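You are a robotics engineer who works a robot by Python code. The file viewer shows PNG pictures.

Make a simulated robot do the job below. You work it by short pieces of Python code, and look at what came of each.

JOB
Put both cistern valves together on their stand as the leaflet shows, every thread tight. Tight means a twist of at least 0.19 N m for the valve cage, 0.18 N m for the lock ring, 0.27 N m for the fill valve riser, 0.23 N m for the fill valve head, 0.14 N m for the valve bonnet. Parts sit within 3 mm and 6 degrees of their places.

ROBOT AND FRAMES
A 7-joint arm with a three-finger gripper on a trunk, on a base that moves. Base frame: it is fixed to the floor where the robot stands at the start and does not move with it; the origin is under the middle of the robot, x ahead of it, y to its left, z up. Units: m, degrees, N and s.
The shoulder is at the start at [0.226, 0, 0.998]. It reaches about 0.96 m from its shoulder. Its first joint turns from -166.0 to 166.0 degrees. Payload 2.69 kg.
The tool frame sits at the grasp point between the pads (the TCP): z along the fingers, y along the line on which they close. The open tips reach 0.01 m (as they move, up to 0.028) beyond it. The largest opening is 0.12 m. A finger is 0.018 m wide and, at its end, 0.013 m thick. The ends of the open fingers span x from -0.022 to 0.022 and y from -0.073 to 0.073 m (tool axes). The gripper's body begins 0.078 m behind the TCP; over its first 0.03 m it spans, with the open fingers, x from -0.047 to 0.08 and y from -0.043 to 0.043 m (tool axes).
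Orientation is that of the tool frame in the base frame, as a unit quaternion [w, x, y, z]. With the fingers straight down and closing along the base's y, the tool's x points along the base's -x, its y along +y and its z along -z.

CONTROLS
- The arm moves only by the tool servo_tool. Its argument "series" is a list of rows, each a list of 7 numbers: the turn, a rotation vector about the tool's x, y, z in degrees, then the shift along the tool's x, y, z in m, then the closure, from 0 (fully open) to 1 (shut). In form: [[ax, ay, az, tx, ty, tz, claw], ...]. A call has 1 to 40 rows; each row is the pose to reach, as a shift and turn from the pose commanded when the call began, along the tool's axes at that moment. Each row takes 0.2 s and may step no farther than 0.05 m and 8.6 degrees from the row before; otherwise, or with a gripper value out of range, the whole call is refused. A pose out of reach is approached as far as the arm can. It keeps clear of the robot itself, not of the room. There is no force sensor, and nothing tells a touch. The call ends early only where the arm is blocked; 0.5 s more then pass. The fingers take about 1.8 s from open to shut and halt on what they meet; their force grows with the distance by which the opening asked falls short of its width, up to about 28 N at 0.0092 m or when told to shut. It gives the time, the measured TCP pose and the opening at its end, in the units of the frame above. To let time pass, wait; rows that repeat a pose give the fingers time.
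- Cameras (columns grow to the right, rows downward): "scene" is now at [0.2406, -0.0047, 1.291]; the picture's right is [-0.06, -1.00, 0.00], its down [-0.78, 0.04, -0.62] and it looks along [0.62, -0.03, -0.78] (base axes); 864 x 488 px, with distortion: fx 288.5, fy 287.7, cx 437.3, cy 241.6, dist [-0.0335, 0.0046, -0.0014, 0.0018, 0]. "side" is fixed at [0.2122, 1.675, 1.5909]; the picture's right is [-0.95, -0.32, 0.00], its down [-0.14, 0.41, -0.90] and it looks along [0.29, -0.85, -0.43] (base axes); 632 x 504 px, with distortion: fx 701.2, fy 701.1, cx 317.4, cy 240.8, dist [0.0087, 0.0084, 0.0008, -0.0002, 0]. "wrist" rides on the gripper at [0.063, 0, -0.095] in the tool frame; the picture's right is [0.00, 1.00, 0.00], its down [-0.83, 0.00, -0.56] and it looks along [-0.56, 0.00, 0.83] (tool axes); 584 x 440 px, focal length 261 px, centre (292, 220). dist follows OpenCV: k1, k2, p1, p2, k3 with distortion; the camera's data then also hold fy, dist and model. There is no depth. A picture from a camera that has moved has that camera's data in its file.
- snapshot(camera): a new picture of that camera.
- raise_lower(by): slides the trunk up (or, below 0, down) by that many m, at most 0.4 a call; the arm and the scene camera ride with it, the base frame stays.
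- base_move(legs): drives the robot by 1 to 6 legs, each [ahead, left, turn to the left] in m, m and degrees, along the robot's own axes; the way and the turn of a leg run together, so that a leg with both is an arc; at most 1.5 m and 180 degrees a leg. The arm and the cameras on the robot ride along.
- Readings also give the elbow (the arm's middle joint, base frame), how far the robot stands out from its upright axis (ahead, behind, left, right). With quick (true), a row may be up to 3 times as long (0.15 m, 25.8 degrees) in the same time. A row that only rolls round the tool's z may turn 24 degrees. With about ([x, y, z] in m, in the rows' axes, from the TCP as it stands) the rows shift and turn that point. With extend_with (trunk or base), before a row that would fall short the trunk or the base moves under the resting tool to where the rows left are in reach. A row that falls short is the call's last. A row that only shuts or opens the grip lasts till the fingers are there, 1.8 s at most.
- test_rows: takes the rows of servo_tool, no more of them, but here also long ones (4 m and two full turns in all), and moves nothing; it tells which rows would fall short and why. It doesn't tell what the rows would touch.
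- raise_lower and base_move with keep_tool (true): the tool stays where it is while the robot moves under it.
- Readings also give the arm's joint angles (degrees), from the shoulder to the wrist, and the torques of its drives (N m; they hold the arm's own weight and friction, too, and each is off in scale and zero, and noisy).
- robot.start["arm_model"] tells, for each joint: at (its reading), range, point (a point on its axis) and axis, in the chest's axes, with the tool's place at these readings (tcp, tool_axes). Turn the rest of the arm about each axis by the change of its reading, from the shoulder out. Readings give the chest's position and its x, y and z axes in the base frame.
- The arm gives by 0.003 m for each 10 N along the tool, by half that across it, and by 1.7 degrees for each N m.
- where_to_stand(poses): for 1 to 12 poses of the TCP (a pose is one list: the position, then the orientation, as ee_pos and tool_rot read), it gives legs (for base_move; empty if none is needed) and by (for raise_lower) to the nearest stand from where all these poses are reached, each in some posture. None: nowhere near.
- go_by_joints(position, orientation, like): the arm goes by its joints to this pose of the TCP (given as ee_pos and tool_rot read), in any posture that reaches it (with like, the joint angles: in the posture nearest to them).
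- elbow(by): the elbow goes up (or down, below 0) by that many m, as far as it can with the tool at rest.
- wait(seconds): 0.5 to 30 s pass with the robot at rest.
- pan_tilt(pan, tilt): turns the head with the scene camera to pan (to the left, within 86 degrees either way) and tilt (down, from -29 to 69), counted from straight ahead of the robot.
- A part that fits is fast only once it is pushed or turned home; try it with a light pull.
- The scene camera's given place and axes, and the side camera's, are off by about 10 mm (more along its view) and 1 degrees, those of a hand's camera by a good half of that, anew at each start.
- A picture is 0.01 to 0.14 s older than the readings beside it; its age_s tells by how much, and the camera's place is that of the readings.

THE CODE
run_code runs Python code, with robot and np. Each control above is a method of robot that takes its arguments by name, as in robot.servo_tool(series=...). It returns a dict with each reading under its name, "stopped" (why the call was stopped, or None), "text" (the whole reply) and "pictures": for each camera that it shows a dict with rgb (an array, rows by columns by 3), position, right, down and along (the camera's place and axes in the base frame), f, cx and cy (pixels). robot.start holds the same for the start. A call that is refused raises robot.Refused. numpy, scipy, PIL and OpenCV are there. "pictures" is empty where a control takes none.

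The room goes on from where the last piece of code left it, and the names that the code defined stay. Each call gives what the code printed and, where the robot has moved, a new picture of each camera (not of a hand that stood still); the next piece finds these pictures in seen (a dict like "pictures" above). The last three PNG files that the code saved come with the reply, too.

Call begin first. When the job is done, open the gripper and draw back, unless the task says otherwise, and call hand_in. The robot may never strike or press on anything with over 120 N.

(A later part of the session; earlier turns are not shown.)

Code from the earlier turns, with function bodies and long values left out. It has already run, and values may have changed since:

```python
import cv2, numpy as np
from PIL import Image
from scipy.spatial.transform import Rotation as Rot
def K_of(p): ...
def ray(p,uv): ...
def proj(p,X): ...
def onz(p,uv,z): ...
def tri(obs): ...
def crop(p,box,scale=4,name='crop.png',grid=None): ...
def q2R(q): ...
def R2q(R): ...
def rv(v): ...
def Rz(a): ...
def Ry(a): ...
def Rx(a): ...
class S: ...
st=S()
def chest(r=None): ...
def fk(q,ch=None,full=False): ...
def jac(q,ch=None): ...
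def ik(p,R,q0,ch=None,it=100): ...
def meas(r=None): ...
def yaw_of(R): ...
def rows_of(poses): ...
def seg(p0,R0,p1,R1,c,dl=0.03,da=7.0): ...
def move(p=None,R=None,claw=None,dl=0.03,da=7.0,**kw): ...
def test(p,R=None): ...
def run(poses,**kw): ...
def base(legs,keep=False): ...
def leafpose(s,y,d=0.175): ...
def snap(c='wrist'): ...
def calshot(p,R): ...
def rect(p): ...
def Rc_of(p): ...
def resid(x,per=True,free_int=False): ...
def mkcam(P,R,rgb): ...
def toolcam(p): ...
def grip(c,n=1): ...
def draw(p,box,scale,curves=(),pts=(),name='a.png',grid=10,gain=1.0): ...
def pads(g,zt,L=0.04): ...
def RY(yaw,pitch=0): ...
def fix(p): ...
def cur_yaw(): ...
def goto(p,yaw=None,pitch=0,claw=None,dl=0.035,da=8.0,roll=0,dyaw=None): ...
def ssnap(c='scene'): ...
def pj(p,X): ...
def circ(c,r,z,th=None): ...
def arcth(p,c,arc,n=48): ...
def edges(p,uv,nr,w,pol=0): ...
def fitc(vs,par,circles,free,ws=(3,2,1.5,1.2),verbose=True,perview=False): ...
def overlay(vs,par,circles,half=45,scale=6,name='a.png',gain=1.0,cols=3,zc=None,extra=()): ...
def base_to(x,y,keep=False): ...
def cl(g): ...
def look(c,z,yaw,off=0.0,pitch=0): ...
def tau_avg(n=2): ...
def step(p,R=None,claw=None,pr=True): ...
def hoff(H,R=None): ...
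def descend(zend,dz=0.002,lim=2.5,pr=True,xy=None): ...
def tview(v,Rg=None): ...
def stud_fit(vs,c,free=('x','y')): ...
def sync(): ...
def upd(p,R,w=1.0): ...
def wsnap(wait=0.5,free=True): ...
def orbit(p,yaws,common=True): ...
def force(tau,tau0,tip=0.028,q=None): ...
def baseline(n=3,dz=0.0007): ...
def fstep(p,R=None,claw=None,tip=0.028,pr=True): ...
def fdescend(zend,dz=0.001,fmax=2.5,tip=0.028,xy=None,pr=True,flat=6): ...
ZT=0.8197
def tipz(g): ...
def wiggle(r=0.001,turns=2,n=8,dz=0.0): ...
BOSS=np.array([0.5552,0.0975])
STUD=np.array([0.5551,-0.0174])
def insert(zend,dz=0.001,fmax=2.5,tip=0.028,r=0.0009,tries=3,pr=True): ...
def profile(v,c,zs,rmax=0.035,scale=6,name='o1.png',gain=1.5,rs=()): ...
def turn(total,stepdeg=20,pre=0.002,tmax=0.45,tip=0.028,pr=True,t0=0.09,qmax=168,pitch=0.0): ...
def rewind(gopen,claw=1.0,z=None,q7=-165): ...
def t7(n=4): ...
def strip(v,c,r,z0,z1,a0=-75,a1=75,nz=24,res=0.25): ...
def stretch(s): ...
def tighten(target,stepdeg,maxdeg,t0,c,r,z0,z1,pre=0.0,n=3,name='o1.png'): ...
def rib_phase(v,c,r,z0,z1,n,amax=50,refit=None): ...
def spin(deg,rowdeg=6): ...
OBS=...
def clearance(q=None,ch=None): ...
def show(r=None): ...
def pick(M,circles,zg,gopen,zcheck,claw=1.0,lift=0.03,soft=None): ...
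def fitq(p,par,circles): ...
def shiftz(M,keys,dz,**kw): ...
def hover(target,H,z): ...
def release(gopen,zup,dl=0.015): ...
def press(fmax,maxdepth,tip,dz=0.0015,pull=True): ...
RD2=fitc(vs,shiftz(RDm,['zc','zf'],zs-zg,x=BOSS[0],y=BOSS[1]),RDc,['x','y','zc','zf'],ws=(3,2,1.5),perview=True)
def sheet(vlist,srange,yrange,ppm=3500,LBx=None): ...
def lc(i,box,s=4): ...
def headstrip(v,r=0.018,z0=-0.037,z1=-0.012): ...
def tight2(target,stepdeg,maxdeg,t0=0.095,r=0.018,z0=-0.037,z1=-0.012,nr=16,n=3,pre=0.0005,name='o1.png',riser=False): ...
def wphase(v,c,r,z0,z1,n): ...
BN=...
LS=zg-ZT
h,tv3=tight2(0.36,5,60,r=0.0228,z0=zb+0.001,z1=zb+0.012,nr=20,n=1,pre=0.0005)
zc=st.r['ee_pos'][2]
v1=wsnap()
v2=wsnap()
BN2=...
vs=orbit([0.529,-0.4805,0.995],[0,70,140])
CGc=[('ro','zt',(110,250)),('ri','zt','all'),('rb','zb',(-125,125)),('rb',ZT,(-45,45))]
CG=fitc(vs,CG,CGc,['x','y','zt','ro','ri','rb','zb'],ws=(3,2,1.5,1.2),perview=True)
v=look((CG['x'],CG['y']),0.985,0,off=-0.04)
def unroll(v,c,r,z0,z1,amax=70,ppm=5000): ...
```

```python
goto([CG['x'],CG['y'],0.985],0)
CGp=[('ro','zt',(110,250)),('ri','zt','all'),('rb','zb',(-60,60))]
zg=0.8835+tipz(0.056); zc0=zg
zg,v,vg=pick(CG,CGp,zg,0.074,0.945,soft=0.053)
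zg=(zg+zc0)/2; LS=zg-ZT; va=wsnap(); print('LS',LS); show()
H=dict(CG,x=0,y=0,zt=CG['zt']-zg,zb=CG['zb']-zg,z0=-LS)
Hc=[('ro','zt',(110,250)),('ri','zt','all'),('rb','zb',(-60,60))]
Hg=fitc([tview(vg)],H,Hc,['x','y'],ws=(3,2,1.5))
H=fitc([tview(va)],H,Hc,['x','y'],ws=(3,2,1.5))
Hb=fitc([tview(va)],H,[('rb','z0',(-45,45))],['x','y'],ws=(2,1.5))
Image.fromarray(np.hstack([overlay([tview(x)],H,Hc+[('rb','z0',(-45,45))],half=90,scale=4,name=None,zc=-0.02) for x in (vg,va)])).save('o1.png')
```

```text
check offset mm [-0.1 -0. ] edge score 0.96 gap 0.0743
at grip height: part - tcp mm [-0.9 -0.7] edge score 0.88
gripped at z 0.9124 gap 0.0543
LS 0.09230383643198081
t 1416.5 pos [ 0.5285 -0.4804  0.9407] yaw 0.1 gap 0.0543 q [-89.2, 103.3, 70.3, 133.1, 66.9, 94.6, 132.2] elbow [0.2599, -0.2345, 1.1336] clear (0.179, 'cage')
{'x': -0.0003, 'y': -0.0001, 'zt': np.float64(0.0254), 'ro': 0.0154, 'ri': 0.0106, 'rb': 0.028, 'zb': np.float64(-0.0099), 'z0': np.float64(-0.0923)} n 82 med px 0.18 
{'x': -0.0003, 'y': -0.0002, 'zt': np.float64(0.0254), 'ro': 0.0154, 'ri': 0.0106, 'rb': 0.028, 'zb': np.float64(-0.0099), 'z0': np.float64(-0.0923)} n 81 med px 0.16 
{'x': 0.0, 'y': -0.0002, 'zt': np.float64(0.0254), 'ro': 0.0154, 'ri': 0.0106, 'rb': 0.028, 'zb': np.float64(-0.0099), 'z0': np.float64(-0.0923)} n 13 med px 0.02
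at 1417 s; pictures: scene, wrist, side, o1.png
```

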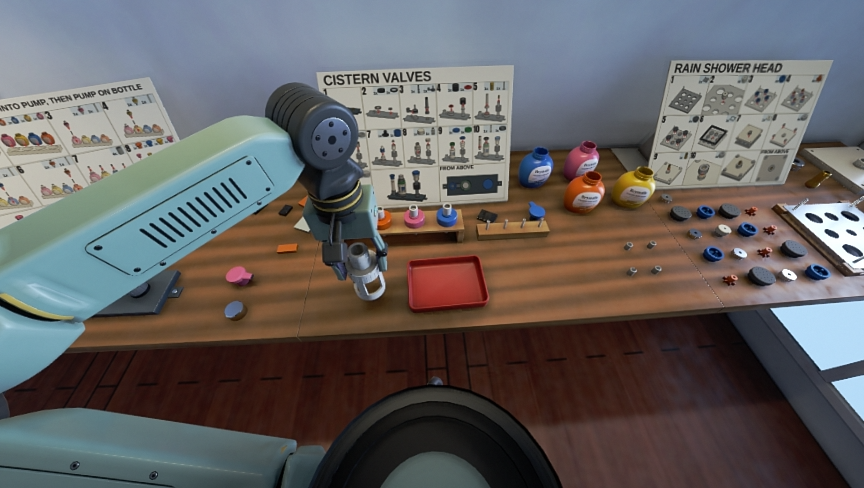

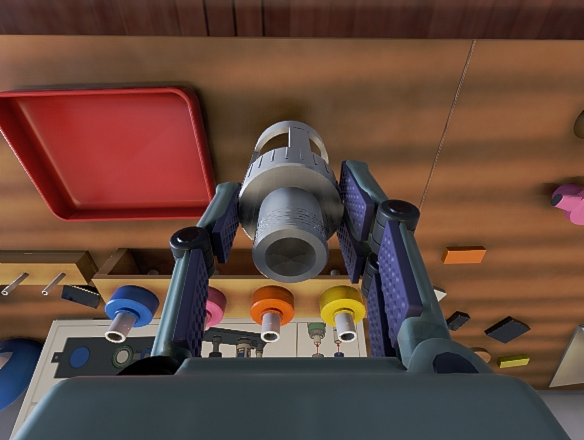

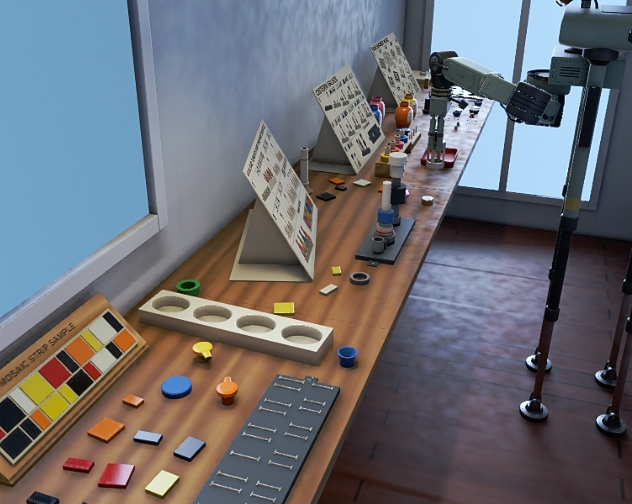

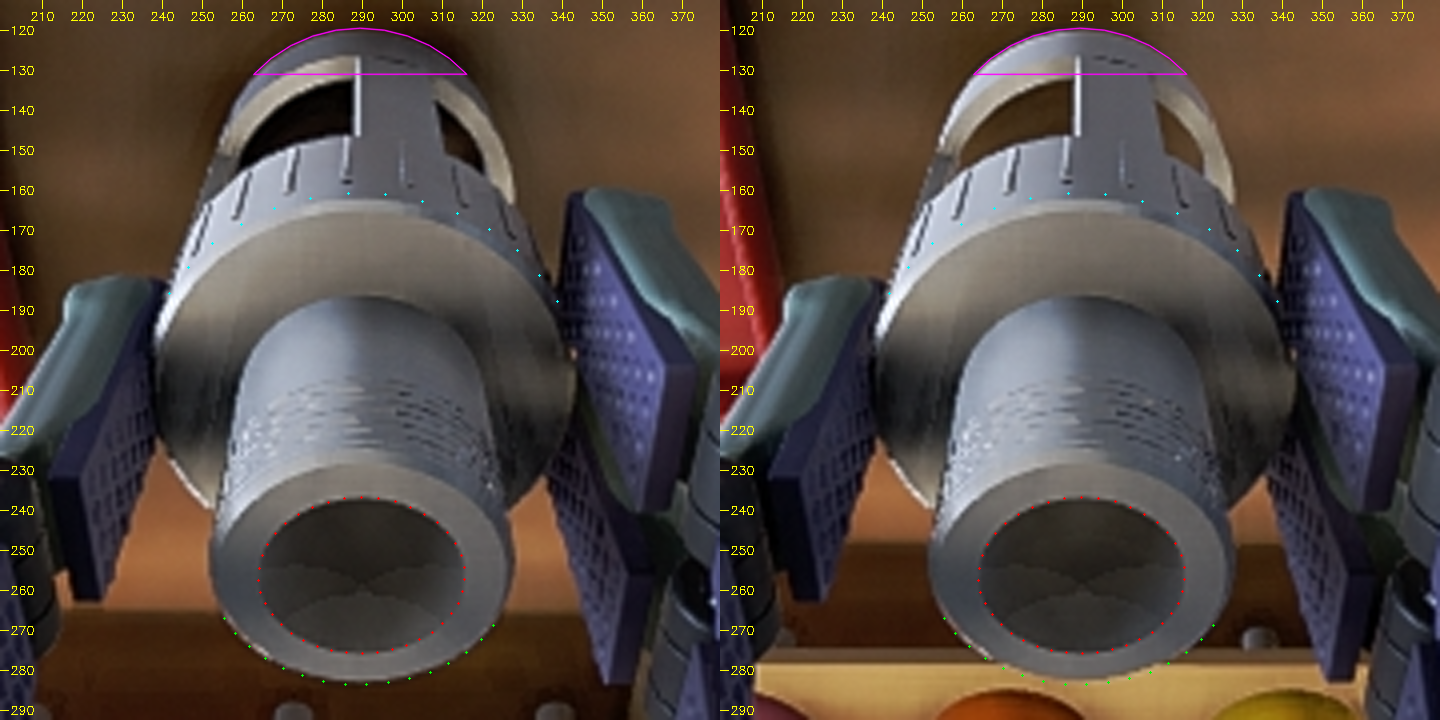

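```python
OBS.pop('cage',None)
goto([0.50,-0.48,1.03],0); goto([0.44,-0.45,1.11],0); show()
base_to(0.0,-0.08); show()
goto([0.45,0.11,1.105],0); goto([0.555,0.15,1.105],0); show()
v1=look(BOSS,1.10,0,off=0.06); show()
RDt=[('r','zc',(95,265))]
B1=fitc([v1],dict(RD2,x=BOSS[0],y=BOSS[1],zc=0.991),RDt,['x','y'],ws=(2,1.5))
overlay([v1],B1,RDt+[(0.0202,0.918,'all'),(0.0274,0.854,'all')],half=50,scale=6,name='o1.png'); None
```

```text
t 1418.7 pos [ 0.4409 -0.4506  1.111 ] yaw 0.1 gap 0.0543 q [-100.9, 109.1, 42.4, 124.1, 43.9, 113.0, 137.7] elbow [0.1825, -0.2542, 1.1822] clear (0.361, 'fill')
base [-0.0043, -0.0752, 0.2] None
t 1423.1 pos [0.4367 0.0622 1.1112] yaw 1.0 gap 0.0543 q [-100.8, 109.2, 42.5, 124.1, 43.9, 113.0, 137.7] elbow [0.1785, 0.2572, 1.1823] clear (0.234, 'fill')
t 1425.9 pos [0.5541 0.148  1.1063] yaw -0.1 gap 0.0543 q [-90.3, 111.1, 58.7, 103.5, 60.1, 112.9, 155.3] elbow [0.2438, 0.2585, 1.1872] clear (0.227, 'fill')
t 1427.5 pos [0.6142 0.0967 1.1019] yaw -0.1 gap 0.0543 q [-79.1, 114.3, 63.9, 98.9, 60.4, 109.5, 149.9] elbow [0.3109, 0.238, 1.1993] clear (0.211, 'fill')
{'x': 0.5546, 'y': 0.0967, 'r': 0.0101, 'zc': 0.991, 'rf': 0.0202, 'zf': 0.8777} n 18 med px 0.03
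at 1428 s; pictures: scene, wrist, side, o1.png
```

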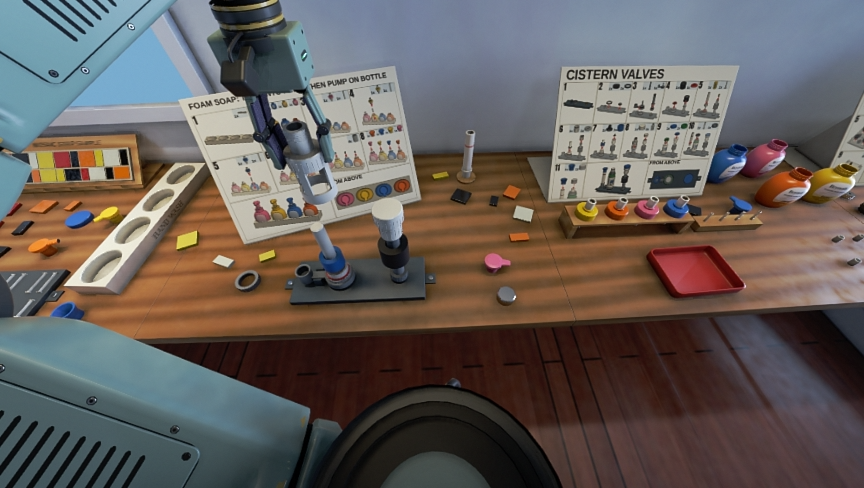

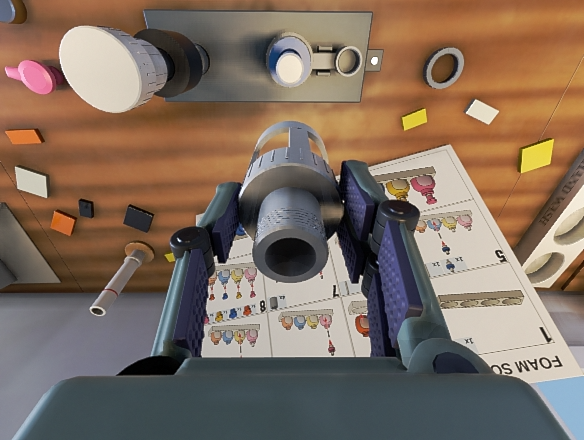

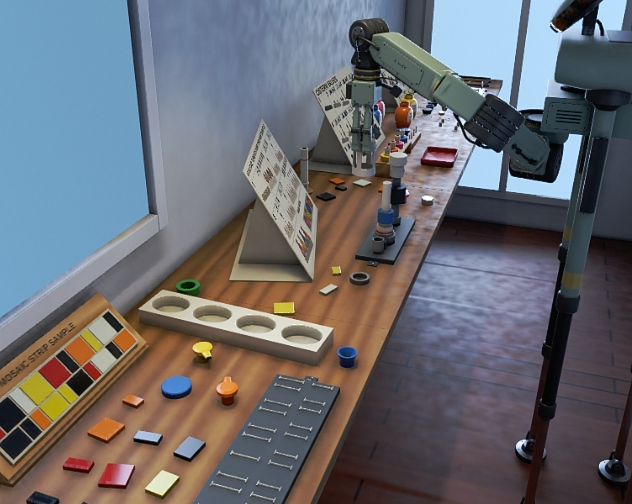

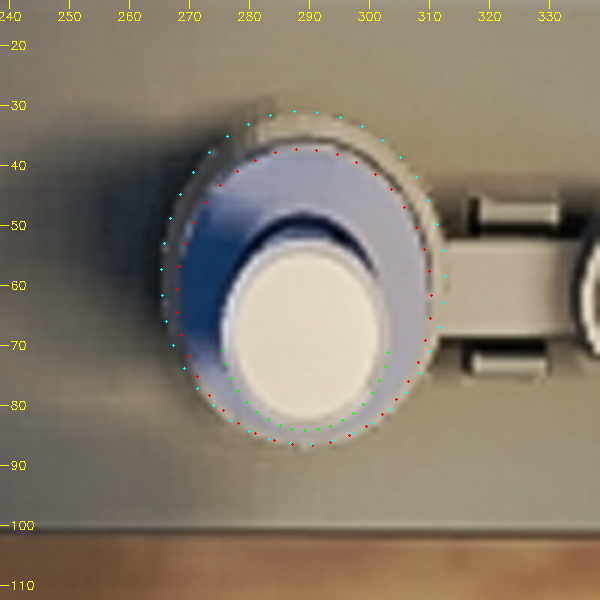

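```python
goto(st.p,dyaw=300); show()
v2=look(BOSS,1.098,300,off=0.045); show()
B2=fitc([v2],B1,RDt,['x','y'],ws=(2,1.5))
overlay([v2],B2,RDt+[(0.0202,0.918,'all'),(0.0274,0.854,'all')],half=50,scale=6,name='o1.png')
c=np.array([(B1['x']+B2['x'])/2,(B1['y']+B2['y'])/2]); print(c)
assert np.linalg.norm(c-np.array(BOSS))<0.002
H=dict(H,x=-0.0002,y=-0.0002)
v3=hover(c,H,0.9925+LS+0.006)
move([st.p[0],st.p[1],1.05],dl=0.008); v4=wsnap(); print('d',meas()[0]-st.p)
t=c-hoff(H); move([t[0],t[1],1.018],dl=0.008); v5=wsnap(); print('d',meas()[0]-st.p,'tcp',v5['tcp'][0],t); show()
Image.fromarray(np.hstack([crop(x,(220,80,360,290),3,None,10) for x in (v3,v4,v5)])).save('o2.png')
```

```text
t 1435.9 pos [0.6159 0.0977 1.1024] yaw -60.0 gap 0.0543 q [-78.9, 114.0, 63.7, 98.5, 60.5, 109.6, -150.0] elbow [0.3094, 0.2382, 1.1963] clear (0.21, 'fill')
t 1437.3 pos [0.5789 0.059  1.099 ] yaw -60.2 gap 0.0543 q [-81.6, 113.9, 59.7, 107.6, 56.2, 108.2, -157.5] elbow [0.2947, 0.241, 1.2006] clear (0.214, 'fill')
{'x': 0.5541, 'y': 0.0975, 'r': 0.0101, 'zc': 0.991, 'rf': 0.0202, 'zf': 0.8777} n 23 med px 0.06 
[0.5544 0.0971]
hover: held at [0.5543 0.0976] target [0.5544 0.0971]
d [ 0.0002 -0.0001  0.0008]
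d [ 0.0001  0.0013 -0.0002] tcp [0.5547 0.0967 1.0183] [0.5546 0.097 ]
t 1443.8 pos [0.5548 0.0982 1.0179] yaw -59.8 gap 0.0543 q [-90.8, 108.4, 65.6, 117.8, 61.8, 101.3, -153.6] elbow [0.2479, 0.265, 1.1669] clear (0.185, 'fill')
at 1444 s; pictures: scene, wrist, side, o1.png, o2.png
```

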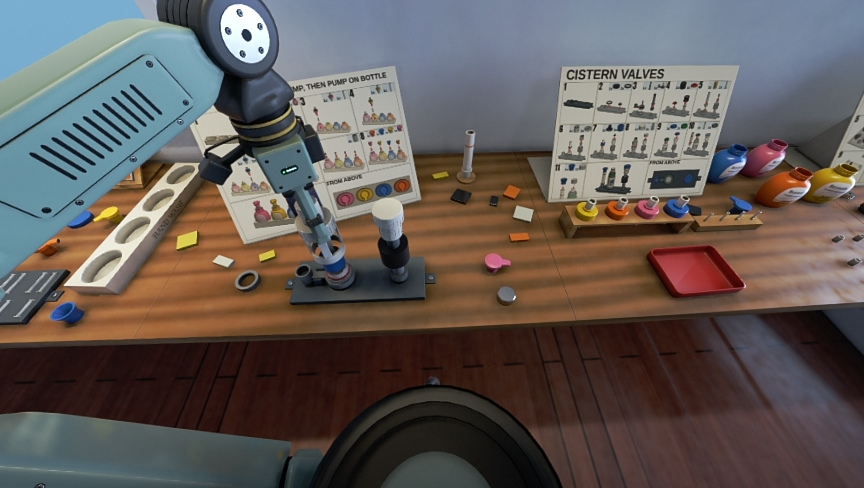

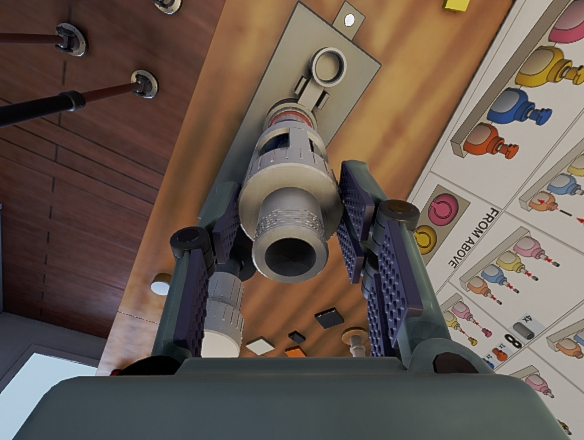

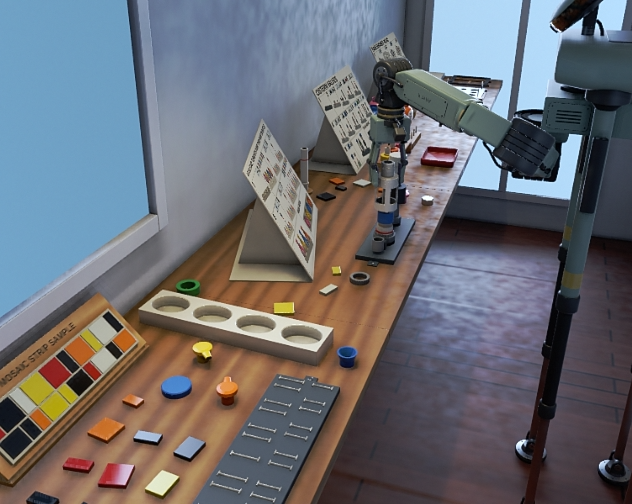

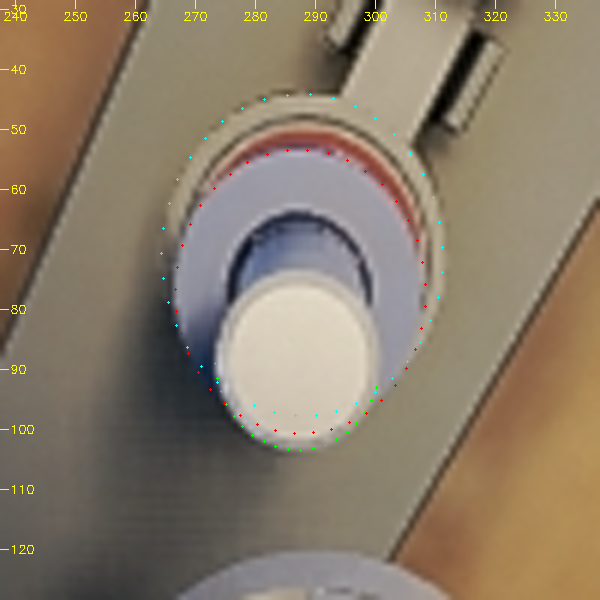

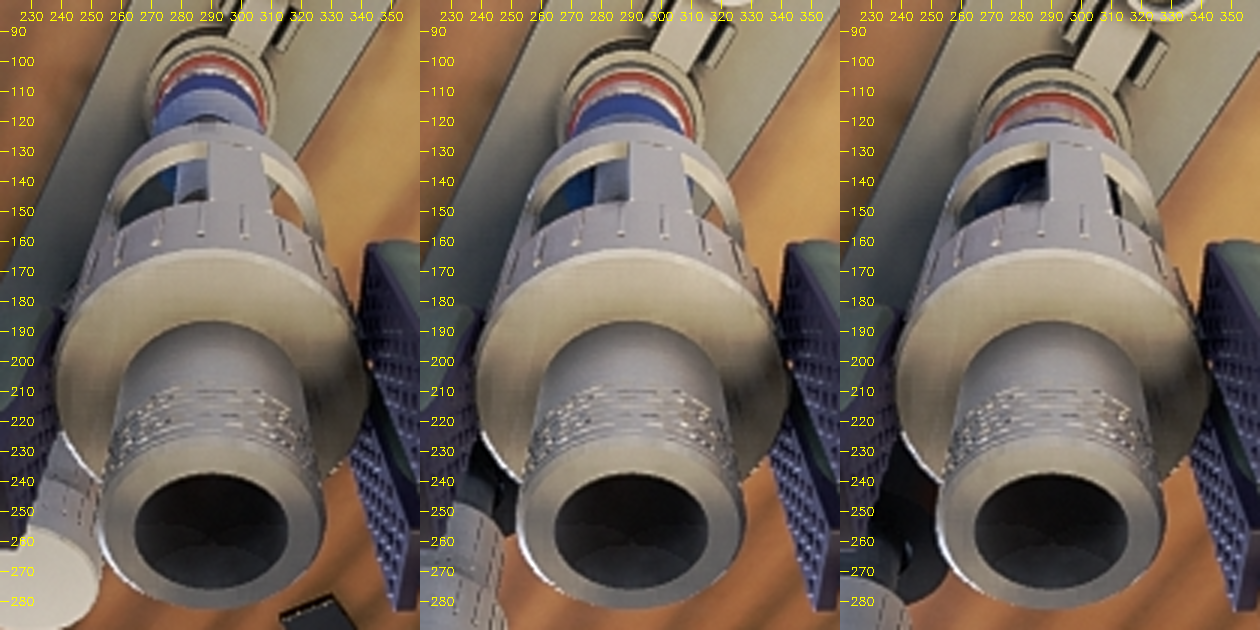

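```python
baseline()
ok=insert(0.998,dz=0.0015,fmax=2.5,tip=LS,tries=2); print(ok)
if ok: ok=insert(0.962,dz=0.004,fmax=3.0,tip=LS,tries=1); print(ok)
if ok: 
    baseline(2); ok=insert(0.944,dz=0.001,fmax=3.5,tip=LS,tries=1); print(ok)
print('cage bottom',st.r['ee_pos'][2]-LS)
v=wsnap(0,False); crop(v,(220,80,360,300),4,'o1.png',10); None
```

```text
cmd [0.5547 0.0969 1.0166] z 1.0167 d [0.9 1.4 0.1] F [-0.2 -0.1  0.5] rot [-0.   0.   0.2] gap 0.0543 t7 0.09
cmd [0.5547 0.0969 1.0151] z 1.0152 d [-0.3 -0.1  0.1] F [-0.3  0.1  0.2] rot [-0.   0.   0.2] gap 0.0543 t7 0.09
cmd [0.5547 0.0969 1.0136] z 1.0126 d [-0.3  0.4 -1. ] F [-0.3 -0.1  0.3] rot [-0.   0.   0.2] gap 0.0543 t7 0.05
cmd [0.5547 0.0969 1.0121] z 1.0115 d [-0.1  0.8 -0.6] F [-0.3 -0.1  0.6] rot [-0.   0.   0.2] gap 0.0543 t7 0.07
cmd [0.5547 0.0969 1.0106] z 1.0113 d [0.  1.  0.7] F [-0.2  0.1  0.9] rot [-0.   0.   0.2] gap 0.0543 t7 0.06
cmd [0.5547 0.0969 1.0091] z 1.0080 d [ 0.3  0.9 -1.1] F [ 0.5  0.1 -1.5] rot [-0.   0.   0.2] gap 0.0543 t7 0.11
cmd [0.5547 0.0969 1.0076] z 1.0066 d [-0.4 -0.2 -1. ] F [-0.4  0.   0.8] rot [-0.   0.   0.2] gap 0.0543 t7 0.09
cmd [0.5547 0.0969 1.0061] z 1.0062 d [0.6 0.5 0.1] F [-0.3  0.1  0.1] rot [-0.   0.   0.2] gap 0.0543 t7 0.07
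cmd [0.5547 0.0969 1.0046] z 1.0048 d [0.1 1.4 0.2] F [-0.4  0.   0.5] rot [-0.   0.   0.2] gap 0.0543 t7 0.07
cmd [0.5547 0.0969 1.0031] z 1.0025 d [-0.5  1.3 -0.6] F [-0.3 -0.   0.8] rot [-0.   0.   0.2] gap 0.0543 t7 0.07
cmd [0.5547 0.0969 1.0016] z 1.0008 d [ 1.4 -0.7 -0.8] F [-0.3  0.   0.3] rot [-0.   0.   0.2] gap 0.0543 t7 0.08
cmd [0.5547 0.0969 1.0001] z 1.0003 d [ 0.4 -0.5  0.2] F [-0.3  0.   0.4] rot [-0.   0.   0.2] gap 0.0543 t7 0.09
cmd [0.5547 0.0969 0.9986] z 0.9979 d [ 0.3  0.7 -0.7] F [-0.2  0.   0.8] rot [-0.   0.   0.2] gap 0.0543 t7 0.11
cmd [0.5547 0.0969 0.998 ] z 0.9973 d [-0.8  0.8 -0.7] F [ 0.5 -0.1 -0.8] rot [-0.   0.   0.2] gap 0.0543 t7 0.14
True
cmd [0.5547 0.0969 0.994 ] z 0.9939 d [ 0.8 -0.2 -0.1] F [-0.5 -0.   0.3] rot [-0.   0.   0.2] gap 0.0543 t7 0.08
cmd [0.5547 0.0969 0.99  ] z 0.9899 d [ 0.   0.7 -0.1] F [-0.3 -0.  -0.1] rot [-0.   0.   0.2] gap 0.0543 t7 0.08
cmd [0.5547 0.0969 0.986 ] z 0.9853 d [ 0.5  1.1 -0.7] F [-0.2 -0.1 -0.1] rot [-0.   0.   0.2] gap 0.0543 t7 0.12
cmd [0.5547 0.0969 0.982 ] z 0.9817 d [-0.5  0.2 -0.3] F [-0.3  0.1 -0.6] rot [-0.   0.   0.2] gap 0.0543 t7 0.12
cmd [0.5547 0.0969 0.978 ] z 0.9772 d [-0.5  0.7 -0.8] F [-0.1  0.  -0.1] rot [-0.   0.   0.2] gap 0.0543 t7 0.1
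cmd [0.5547 0.0969 0.974 ] z 0.9739 d [ 0.6  0.3 -0.1] F [ 0.2  0.3 -1.5] rot [-0.   0.   0.2] gap 0.0543 t7 0.1
cmd [0.5547 0.0969 0.97  ] z 0.9703 d [0.7 0.4 0.3] F [-0.2  0.1  0.2] rot [-0.   0.   0.2] gap 0.0543 t7 0.1
cmd [0.5547 0.0969 0.966 ] z 0.9652 d [ 0.5  0.9 -0.8] F [-0.   0.1 -0.5] rot [-0.   0.   0.2] gap 0.0543 t7 0.07
cmd [0.5547 0.0969 0.962 ] z 0.9623 d [0.  0.7 0.3] F [-0.3 -0.   0.6] rot [-0.   0.   0.2] gap 0.0543 t7 0.1
True
cmd [0.5547 0.0969 0.961 ] z 0.9605 d [ 1.7  0.4 -0.5] F [ 0.4  0.2 -0.7] rot [-0.   0.   0.2] gap 0.0543 t7 0.08
cmd [0.5547 0.0969 0.96  ] z 0.9595 d [ 0.8 -0.6 -0.5] F [-0.2  0.4  0. ] rot [-0.   0.   0.2] gap 0.0543 t7 0.07
cmd [0.5547 0.0969 0.959 ] z 0.9582 d [ 0.4  0.1 -0.8] F [-0.1  0.2  0.4] rot [-0.   0.   0.2] gap 0.0543 t7 0.1
cmd [0.5547 0.0969 0.958 ] z 0.9565 d [ 0.3 -0.  -1.5] F [-0.2  0.2 -0. ] rot [-0.   0.   0.2] gap 0.0543 t7 0.07
cmd [0.5547 0.0969 0.957 ] z 0.9569 d [ 0.1 -0.7 -0.1] F [ 0.3  0.6 -0.6] rot [ 0.1 -0.   0.2] gap 0.0543 t7 0.14
cmd [0.5547 0.0969 0.956 ] z 0.9570 d [ 0.1 -0.6  1. ] F [ 0.3  0.2 -0.6] rot [-0.   0.   0.2] gap 0.0543 t7 0.11
cmd [0.5547 0.0969 0.955 ] z 0.9543 d [-0.3  1.1 -0.7] F [-0.6  2.2  0.9] rot [ 0.1 -0.   0.3] gap 0.0543 t7 0.08
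cmd [0.5547 0.0969 0.954 ] z 0.9543 d [-0.3  1.1  0.3] F [-0.7  2.8  3.5] rot [ 0.1 -0.   0.3] gap 0.0543 t7 0.16
force stop at z 0.9543 [-0.7  2.8  3.5]
after wiggle: z 0.9543 d [-0.2  1.3  0.3] F [-1.3  0.6  2.1]
cmd [0.5547 0.0969 0.953 ] z 0.9543 d [-0.3  1.1  1.3] F [-0.3  2.4  4. ] rot [ 0.1 -0.   0.3] gap 0.0543 t7 0.05
force stop at z 0.9543 [-0.3  2.4  4. ]
False
cage bottom 0.8619961635680192
at 1469 s; pictures: scene, wrist, side, o1.png
```

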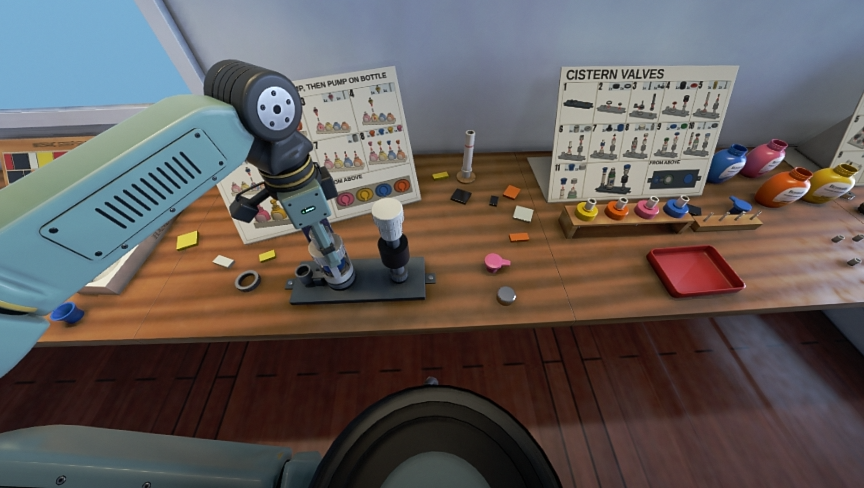

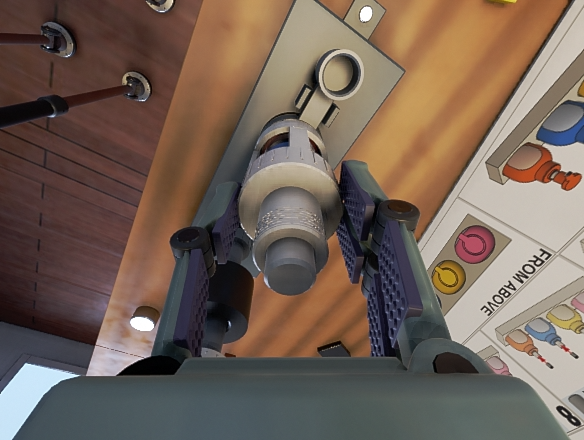

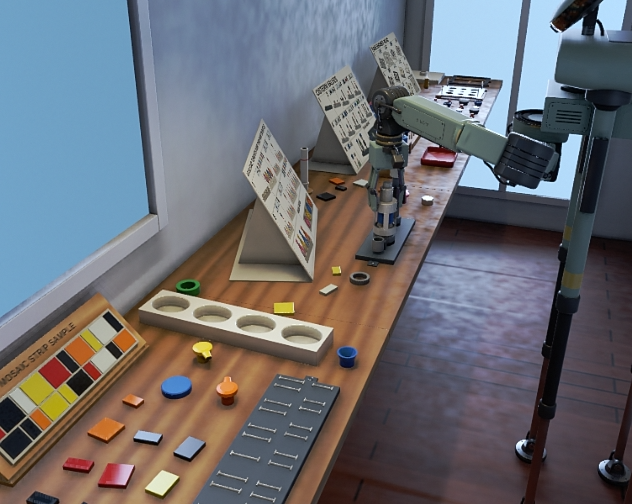

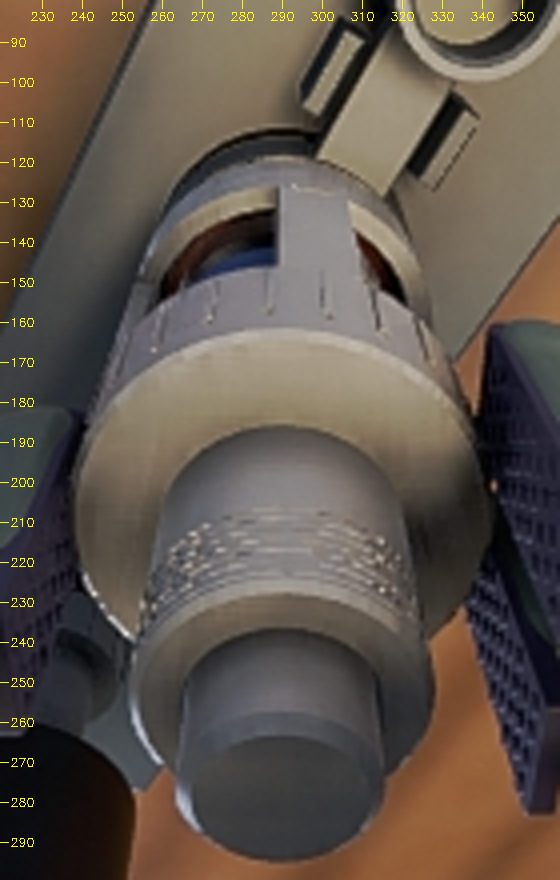

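```python
move(st.p+[-0.0002,0.0007,0])
r=turn(320,stepdeg=20,pre=0.0016,tmax=0.2,tip=LS,t0=0.095,pitch=0.002); print(r); show()
```

```text
turned 20 q7 -135.7 z 0.9542 d [0.  0.6 1.6] F [ 0.4 -0.5  4. ] rot [0.1 0.1 0.4] T 0.07 gap 0.0543
turned 40 q7 -115.8 z 0.9541 d [0.2 0.7 1.6] F [-0.9 -0.4  4.5] rot [0.1 0.  0.5] T 0.08 gap 0.0543
turned 60 q7 -95.5 z 0.9539 d [0.1 0.6 1.5] F [ 2.3 -0.3  2.7] rot [ 0.  -0.2  0.4] T 0.02 gap 0.0543
turned 80 q7 -75.4 z 0.9538 d [0.1 0.4 1.6] F [2.1 1.2 3.1] rot [ 0.2 -0.2  0.4] T 0.07 gap 0.0543
turned 100 q7 -55.7 z 0.9539 d [1.7 0.4 1.8] F [ 3.  -0.3  4.5] rot [ 0.1 -0.2  0.3] T 0.05 gap 0.0543
turned 120 q7 -35.5 z 0.9538 d [1.8 0.3 1.7] F [ 2.9 -0.1  4. ] rot [ 0.  -0.2  0.5] T 0.04 gap 0.0543
turned 140 q7 -15.7 z 0.9537 d [1.6 0.3 1.7] F [ 2.8 -0.1  2.5] rot [ 0.1 -0.3  0.2] T 0.05 gap 0.0543
turned 160 q7 4.4 z 0.9536 d [1.7 0.2 1.6] F [ 2.1 -0.1  2.6] rot [-0.  -0.2  0.4] T 0.05 gap 0.0543
turned 180 q7 24.8 z 0.9535 d [1.8 0.1 1.6] F [-0.7  0.1  4.2] rot [-0.1 -0.1  0.4] T 0.05 gap 0.0543
turned 200 q7 43.8 z 0.9534 d [ 0.4 -0.   1.6] F [0.5 0.5 4.3] rot [-0.1 -0.1  0.2] T 0.04 gap 0.0543
turned 220 q7 63.7 z 0.9533 d [0.4 0.1 1.6] F [-0.3  0.6  4.2] rot [-0.2  0.   0.5] T 0.08 gap 0.0543
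turned 240 q7 84.2 z 0.9532 d [0.3 0.2 1.6] F [-0.7 -0.2  3.8] rot [-0.1  0.   0.3] T 0.05 gap 0.0543
turned 260 q7 104.9 z 0.9531 d [0.3 0.2 1.6] F [-0.9  0.3  4.7] rot [-0.1  0.2  0. ] T 0.05 gap 0.0543
turned 280 q7 124.2 z 0.9530 d [0.2 0.2 1.6] F [ 0.4 -0.3  3.3] rot [0.  0.1 0.2] T 0.07 gap 0.0543
turned 300 q7 143.4 z 0.9529 d [0.1 0.4 1.6] F [-0.1  0.2  4.3] rot [-0.   0.2  0.1] T 0.05 gap 0.0543
turned 320 q7 162.7 z 0.9529 d [-0.3  0.6  1.7] F [ 0.4 -1.7  3.3] rot [-0.1  0.   0.1] T 0.08 gap 0.0543
(320, 0.07500000000000001)
t 1478.9 pos [0.5542 0.0982 0.9529] yaw -19.9 gap 0.0543 q [-89.0, 97.0, 69.1, 123.3, 72.2, 103.1, 162.7] elbow [0.2563, 0.2797, 1.0973] clear (0.126, 'fill')
at 1479 s; pictures: scene, wrist, side
```

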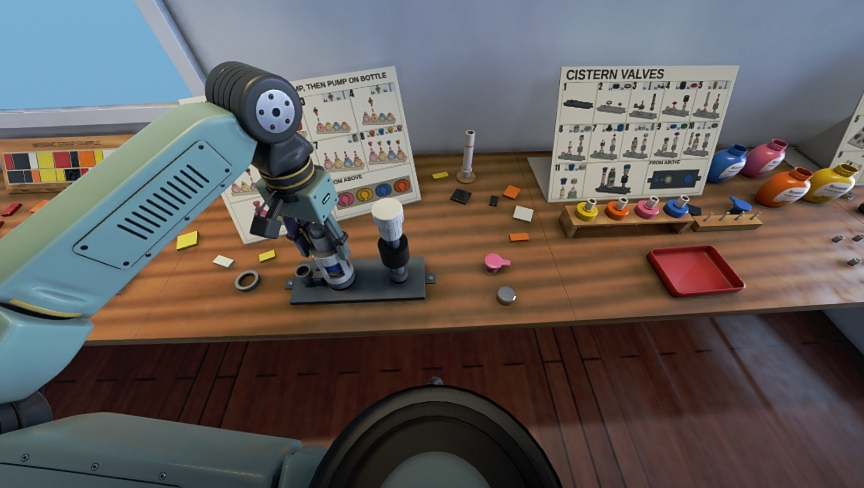

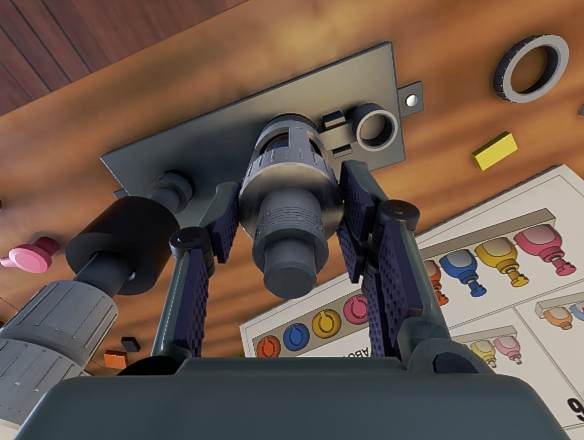

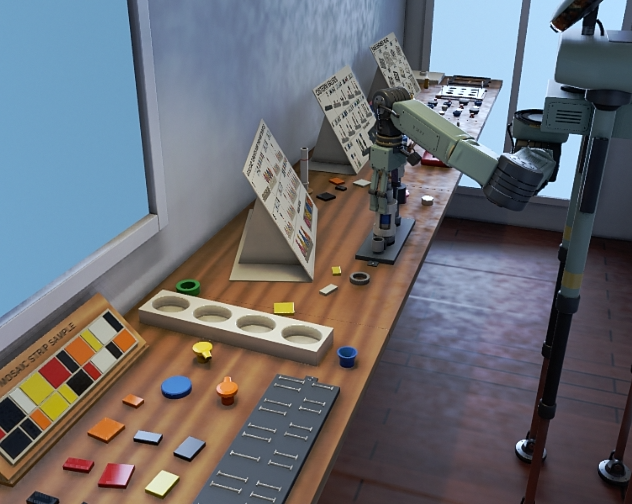

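```python
def screw(total,gopen,tip,strokes=5,tstop=0.14,step=20,pre=0.0008,first_rewind=True):
    log=[]
    for k in range(strokes):
        if k or first_rewind: t0=rewind(gopen)
        z0=st.r['ee_pos'][2]; Ts=[]
        while st.r['joint angles'][6]<160:
            d,T=turn(step,stepdeg=step,pre=pre,tmax=9,tip=tip,t0=0.095,pitch=0.002,pr=False); total+=d; Ts.append(T); log.append((total,T))
            if T>tstop or (len(Ts)>2 and np.mean(Ts[-3:])>tstop-0.03): 
                print('stroke',k,'total',total,'z',z0,st.r['ee_pos'][2],'T',np.round(Ts,2)); return total,log
        print('stroke',k,'total',total,'z',z0,st.r['ee_pos'][2],'gap',st.r['finger_gap'],'F',force(st.r['joint torques'],st.tau0,tip).round(1),'T',np.round(Ts,2))
    return total,log
total,lg=screw(320,0.072,LS); show()
```

```text
stroke 0 total 652.0 z 0.9536 0.9513 gap 0.0551 F [ 0.3 -1.9  0.2] T [ 0.02 -0.04 -0.04  0.05  0.04  0.02  0.02  0.02  0.06  0.05  0.05  0.08 -0.04 -0.01 -0.04  0.02 -0.01]
stroke 1 total 984.1 z 0.9529 0.9502 gap 0.0551 F [ 3.9 -0.1 -2.3] T [ 0.05  0.05  0.05  0.02  0.01  0.05  0.02  0.02  0.01 -0.04  0.08 -0.02  0.05  0.01  0.05  0.08  0.02]
stroke 2 total 1084.1 z 0.9495 0.9498 T [0.04 0.05 0.08 0.14 0.4 ]
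t 1532.8 pos [0.5566 0.0987 0.9498] yaw -150.2 gap 0.0549 q [-90.3, 101.1, 71.7, 123.2, 70.5, 98.7, -65.5] elbow [0.2487, 0.2789, 1.12] clear (0.125, 'fill')
at 1533 s; pictures: scene, wrist, side
```

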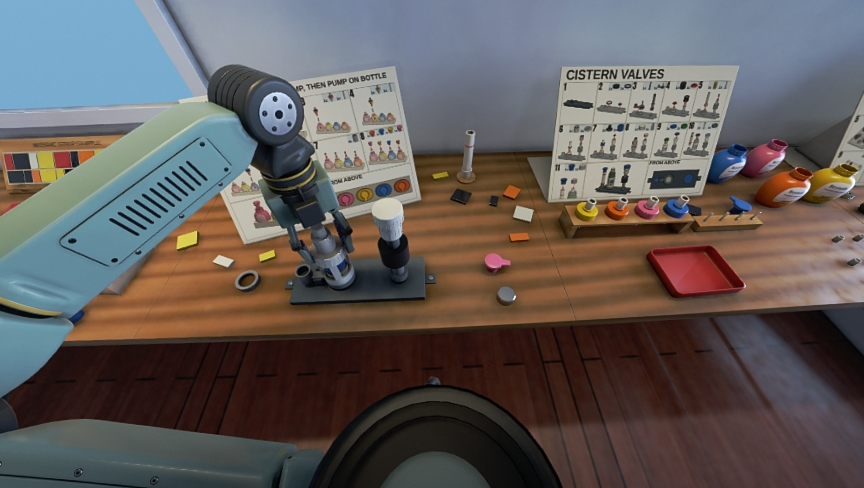

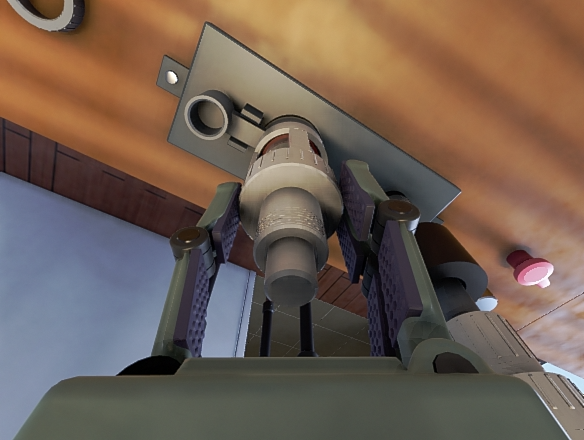

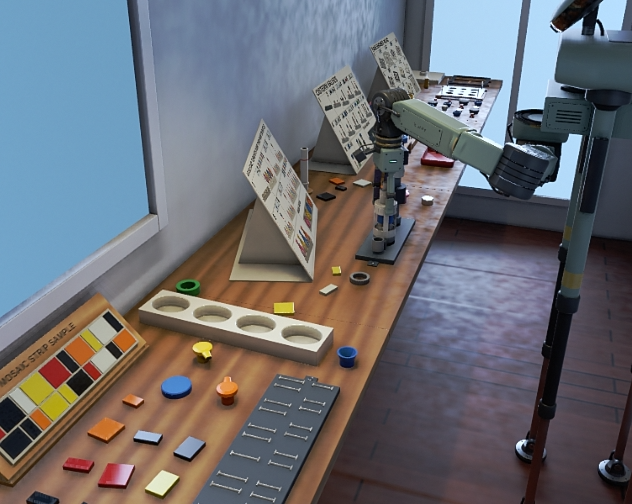

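```python
print('held',t7(2)-0.095)
h,tv4=tight2(0.36,2.5,10,r=0.028,z0=-0.03,z1=-0.017,nr=24,n=1,pre=0.0)
release(0.074,1.03); move([st.p[0],st.p[1],1.07]); show()
vs=orbit([0.555,0.0975,1.06],[180,90,0])
CGt=[('rb','zb',(-100,100)),('ro','zt',(-100,100))]
CG2=fitc(vs,dict(CG,x=0.555,y=0.0975,zb=0.856+0.0824,zt=0.856+0.1177),CGt,['x','y','zb','zt'],ws=(3,2,1.5),perview=True)
overlay(vs,CG2,CGt+[(0.0101,0.991,'all')],half=55,scale=4,name='o2.png'); None
```

```text
held 0.39
turned 2.5 q7 -63.1 z 0.9495 T first 0.62 avg 0.625 twist 1.71 gap 0.055 in-hand phase 5.3 (1.0) 
t 1537.7 pos [0.5563 0.098  1.0715] yaw -153.8 gap 0.0744 q [-89.1, 111.3, 60.8, 111.8, 58.0, 106.8, -58.8] elbow [0.2543, 0.2587, 1.1855] clear (0.226, 'fill')
{'x': 0.5557, 'y': 0.097, 'zt': 0.9761, 'ro': 0.0154, 'ri': 0.0106, 'rb': 0.028, 'zb': 0.9391} n 164 med px 0.25 [[0.1, 0.3, 0.0], [-0.1, -0.2, 0.1], [-0.0, -0.0, -0.1]]
at 1546 s; pictures: scene, wrist, side, o1.png, o2.png
```

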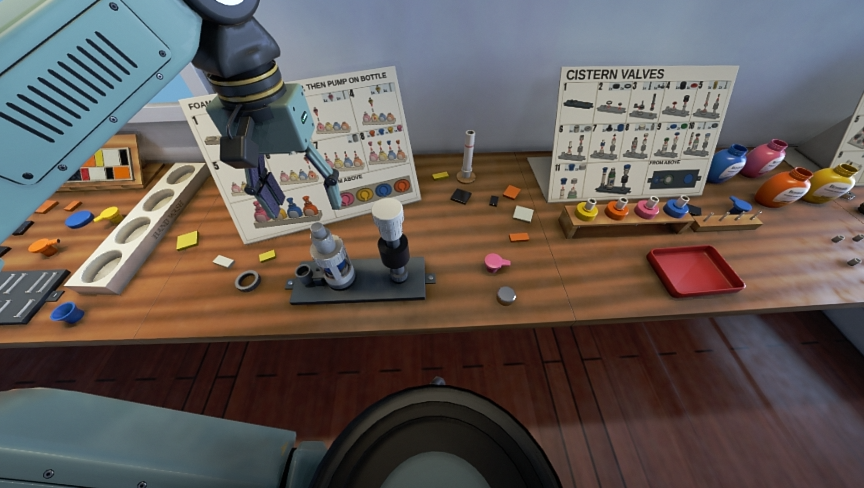

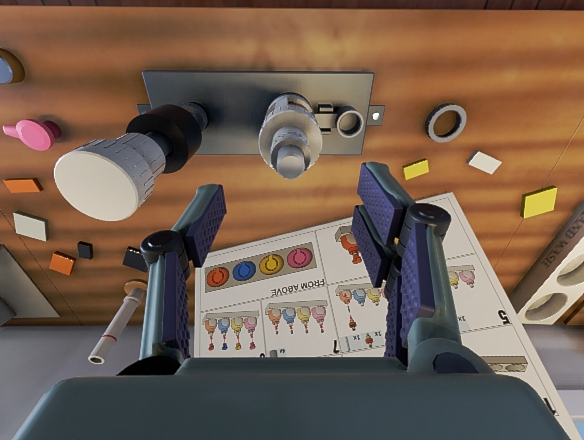

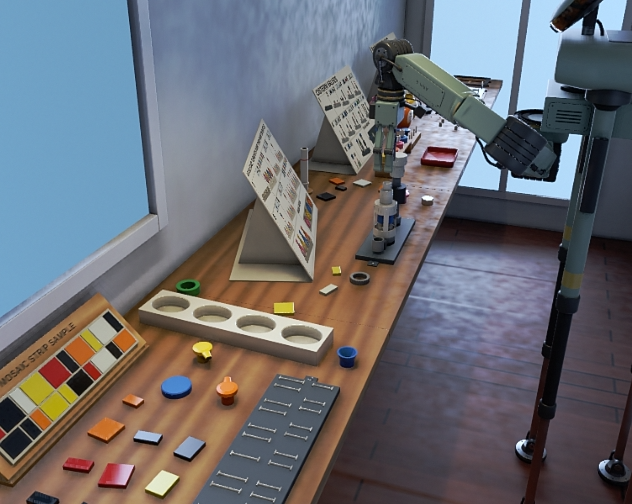

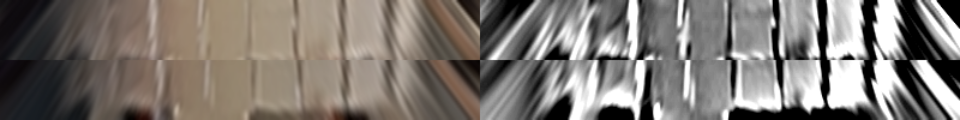

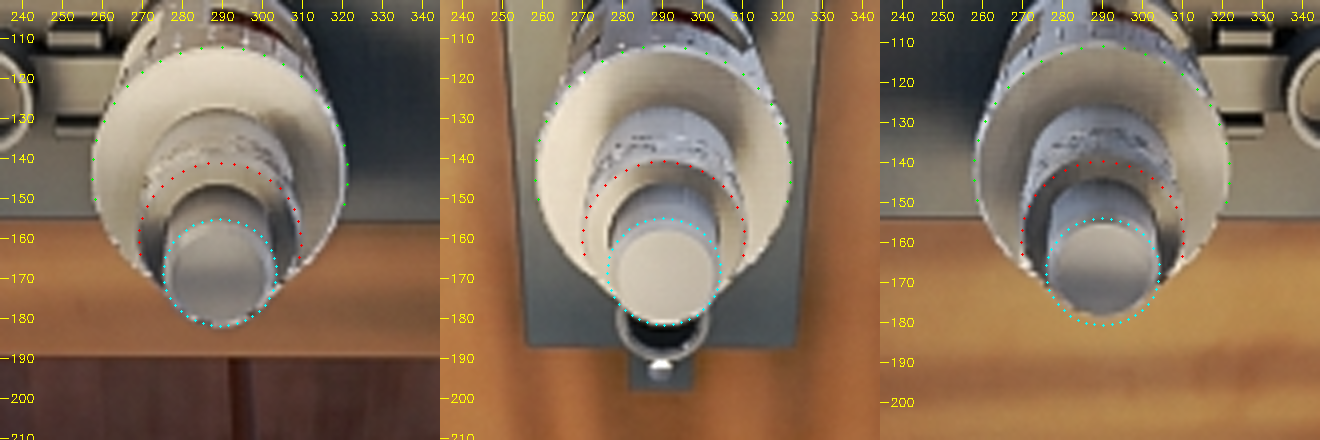

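```python
goto([0.555,0.06,1.095],0,claw=cl(0.068)); base_to(0.02,0.72); show()
goto([0.72,0.79,1.02],0); goto([0.7592,0.789,0.95],0)
vs=orbit([0.7592,0.789,0.905],[110,55,0]); show()
Image.fromarray(np.hstack([crop(v,(235,110,345,220),4,None,10) for v in vs])).save('o1.png')
```

```text
base [0.0108, 0.7093, 1.0] None
t 1553.5 pos [0.5688 0.85   1.096 ] yaw 0.7 gap 0.0682 q [-84.0, 111.9, 56.8, 111.5, 55.5, 109.7, 140.2] elbow [0.2936, 1.038, 1.1923] clear (0.592, 'flush')
t 1564.4 pos [0.7602 0.7891 0.906 ] yaw 0.1 gap 0.0682 q [-55.3, 101.2, 85.2, 94.8, 78.4, 93.9, 140.8] elbow [0.4603, 0.9931, 1.1108] clear (0.592, 'flush')
at 1564 s; pictures: scene, wrist, side, o1.png
```

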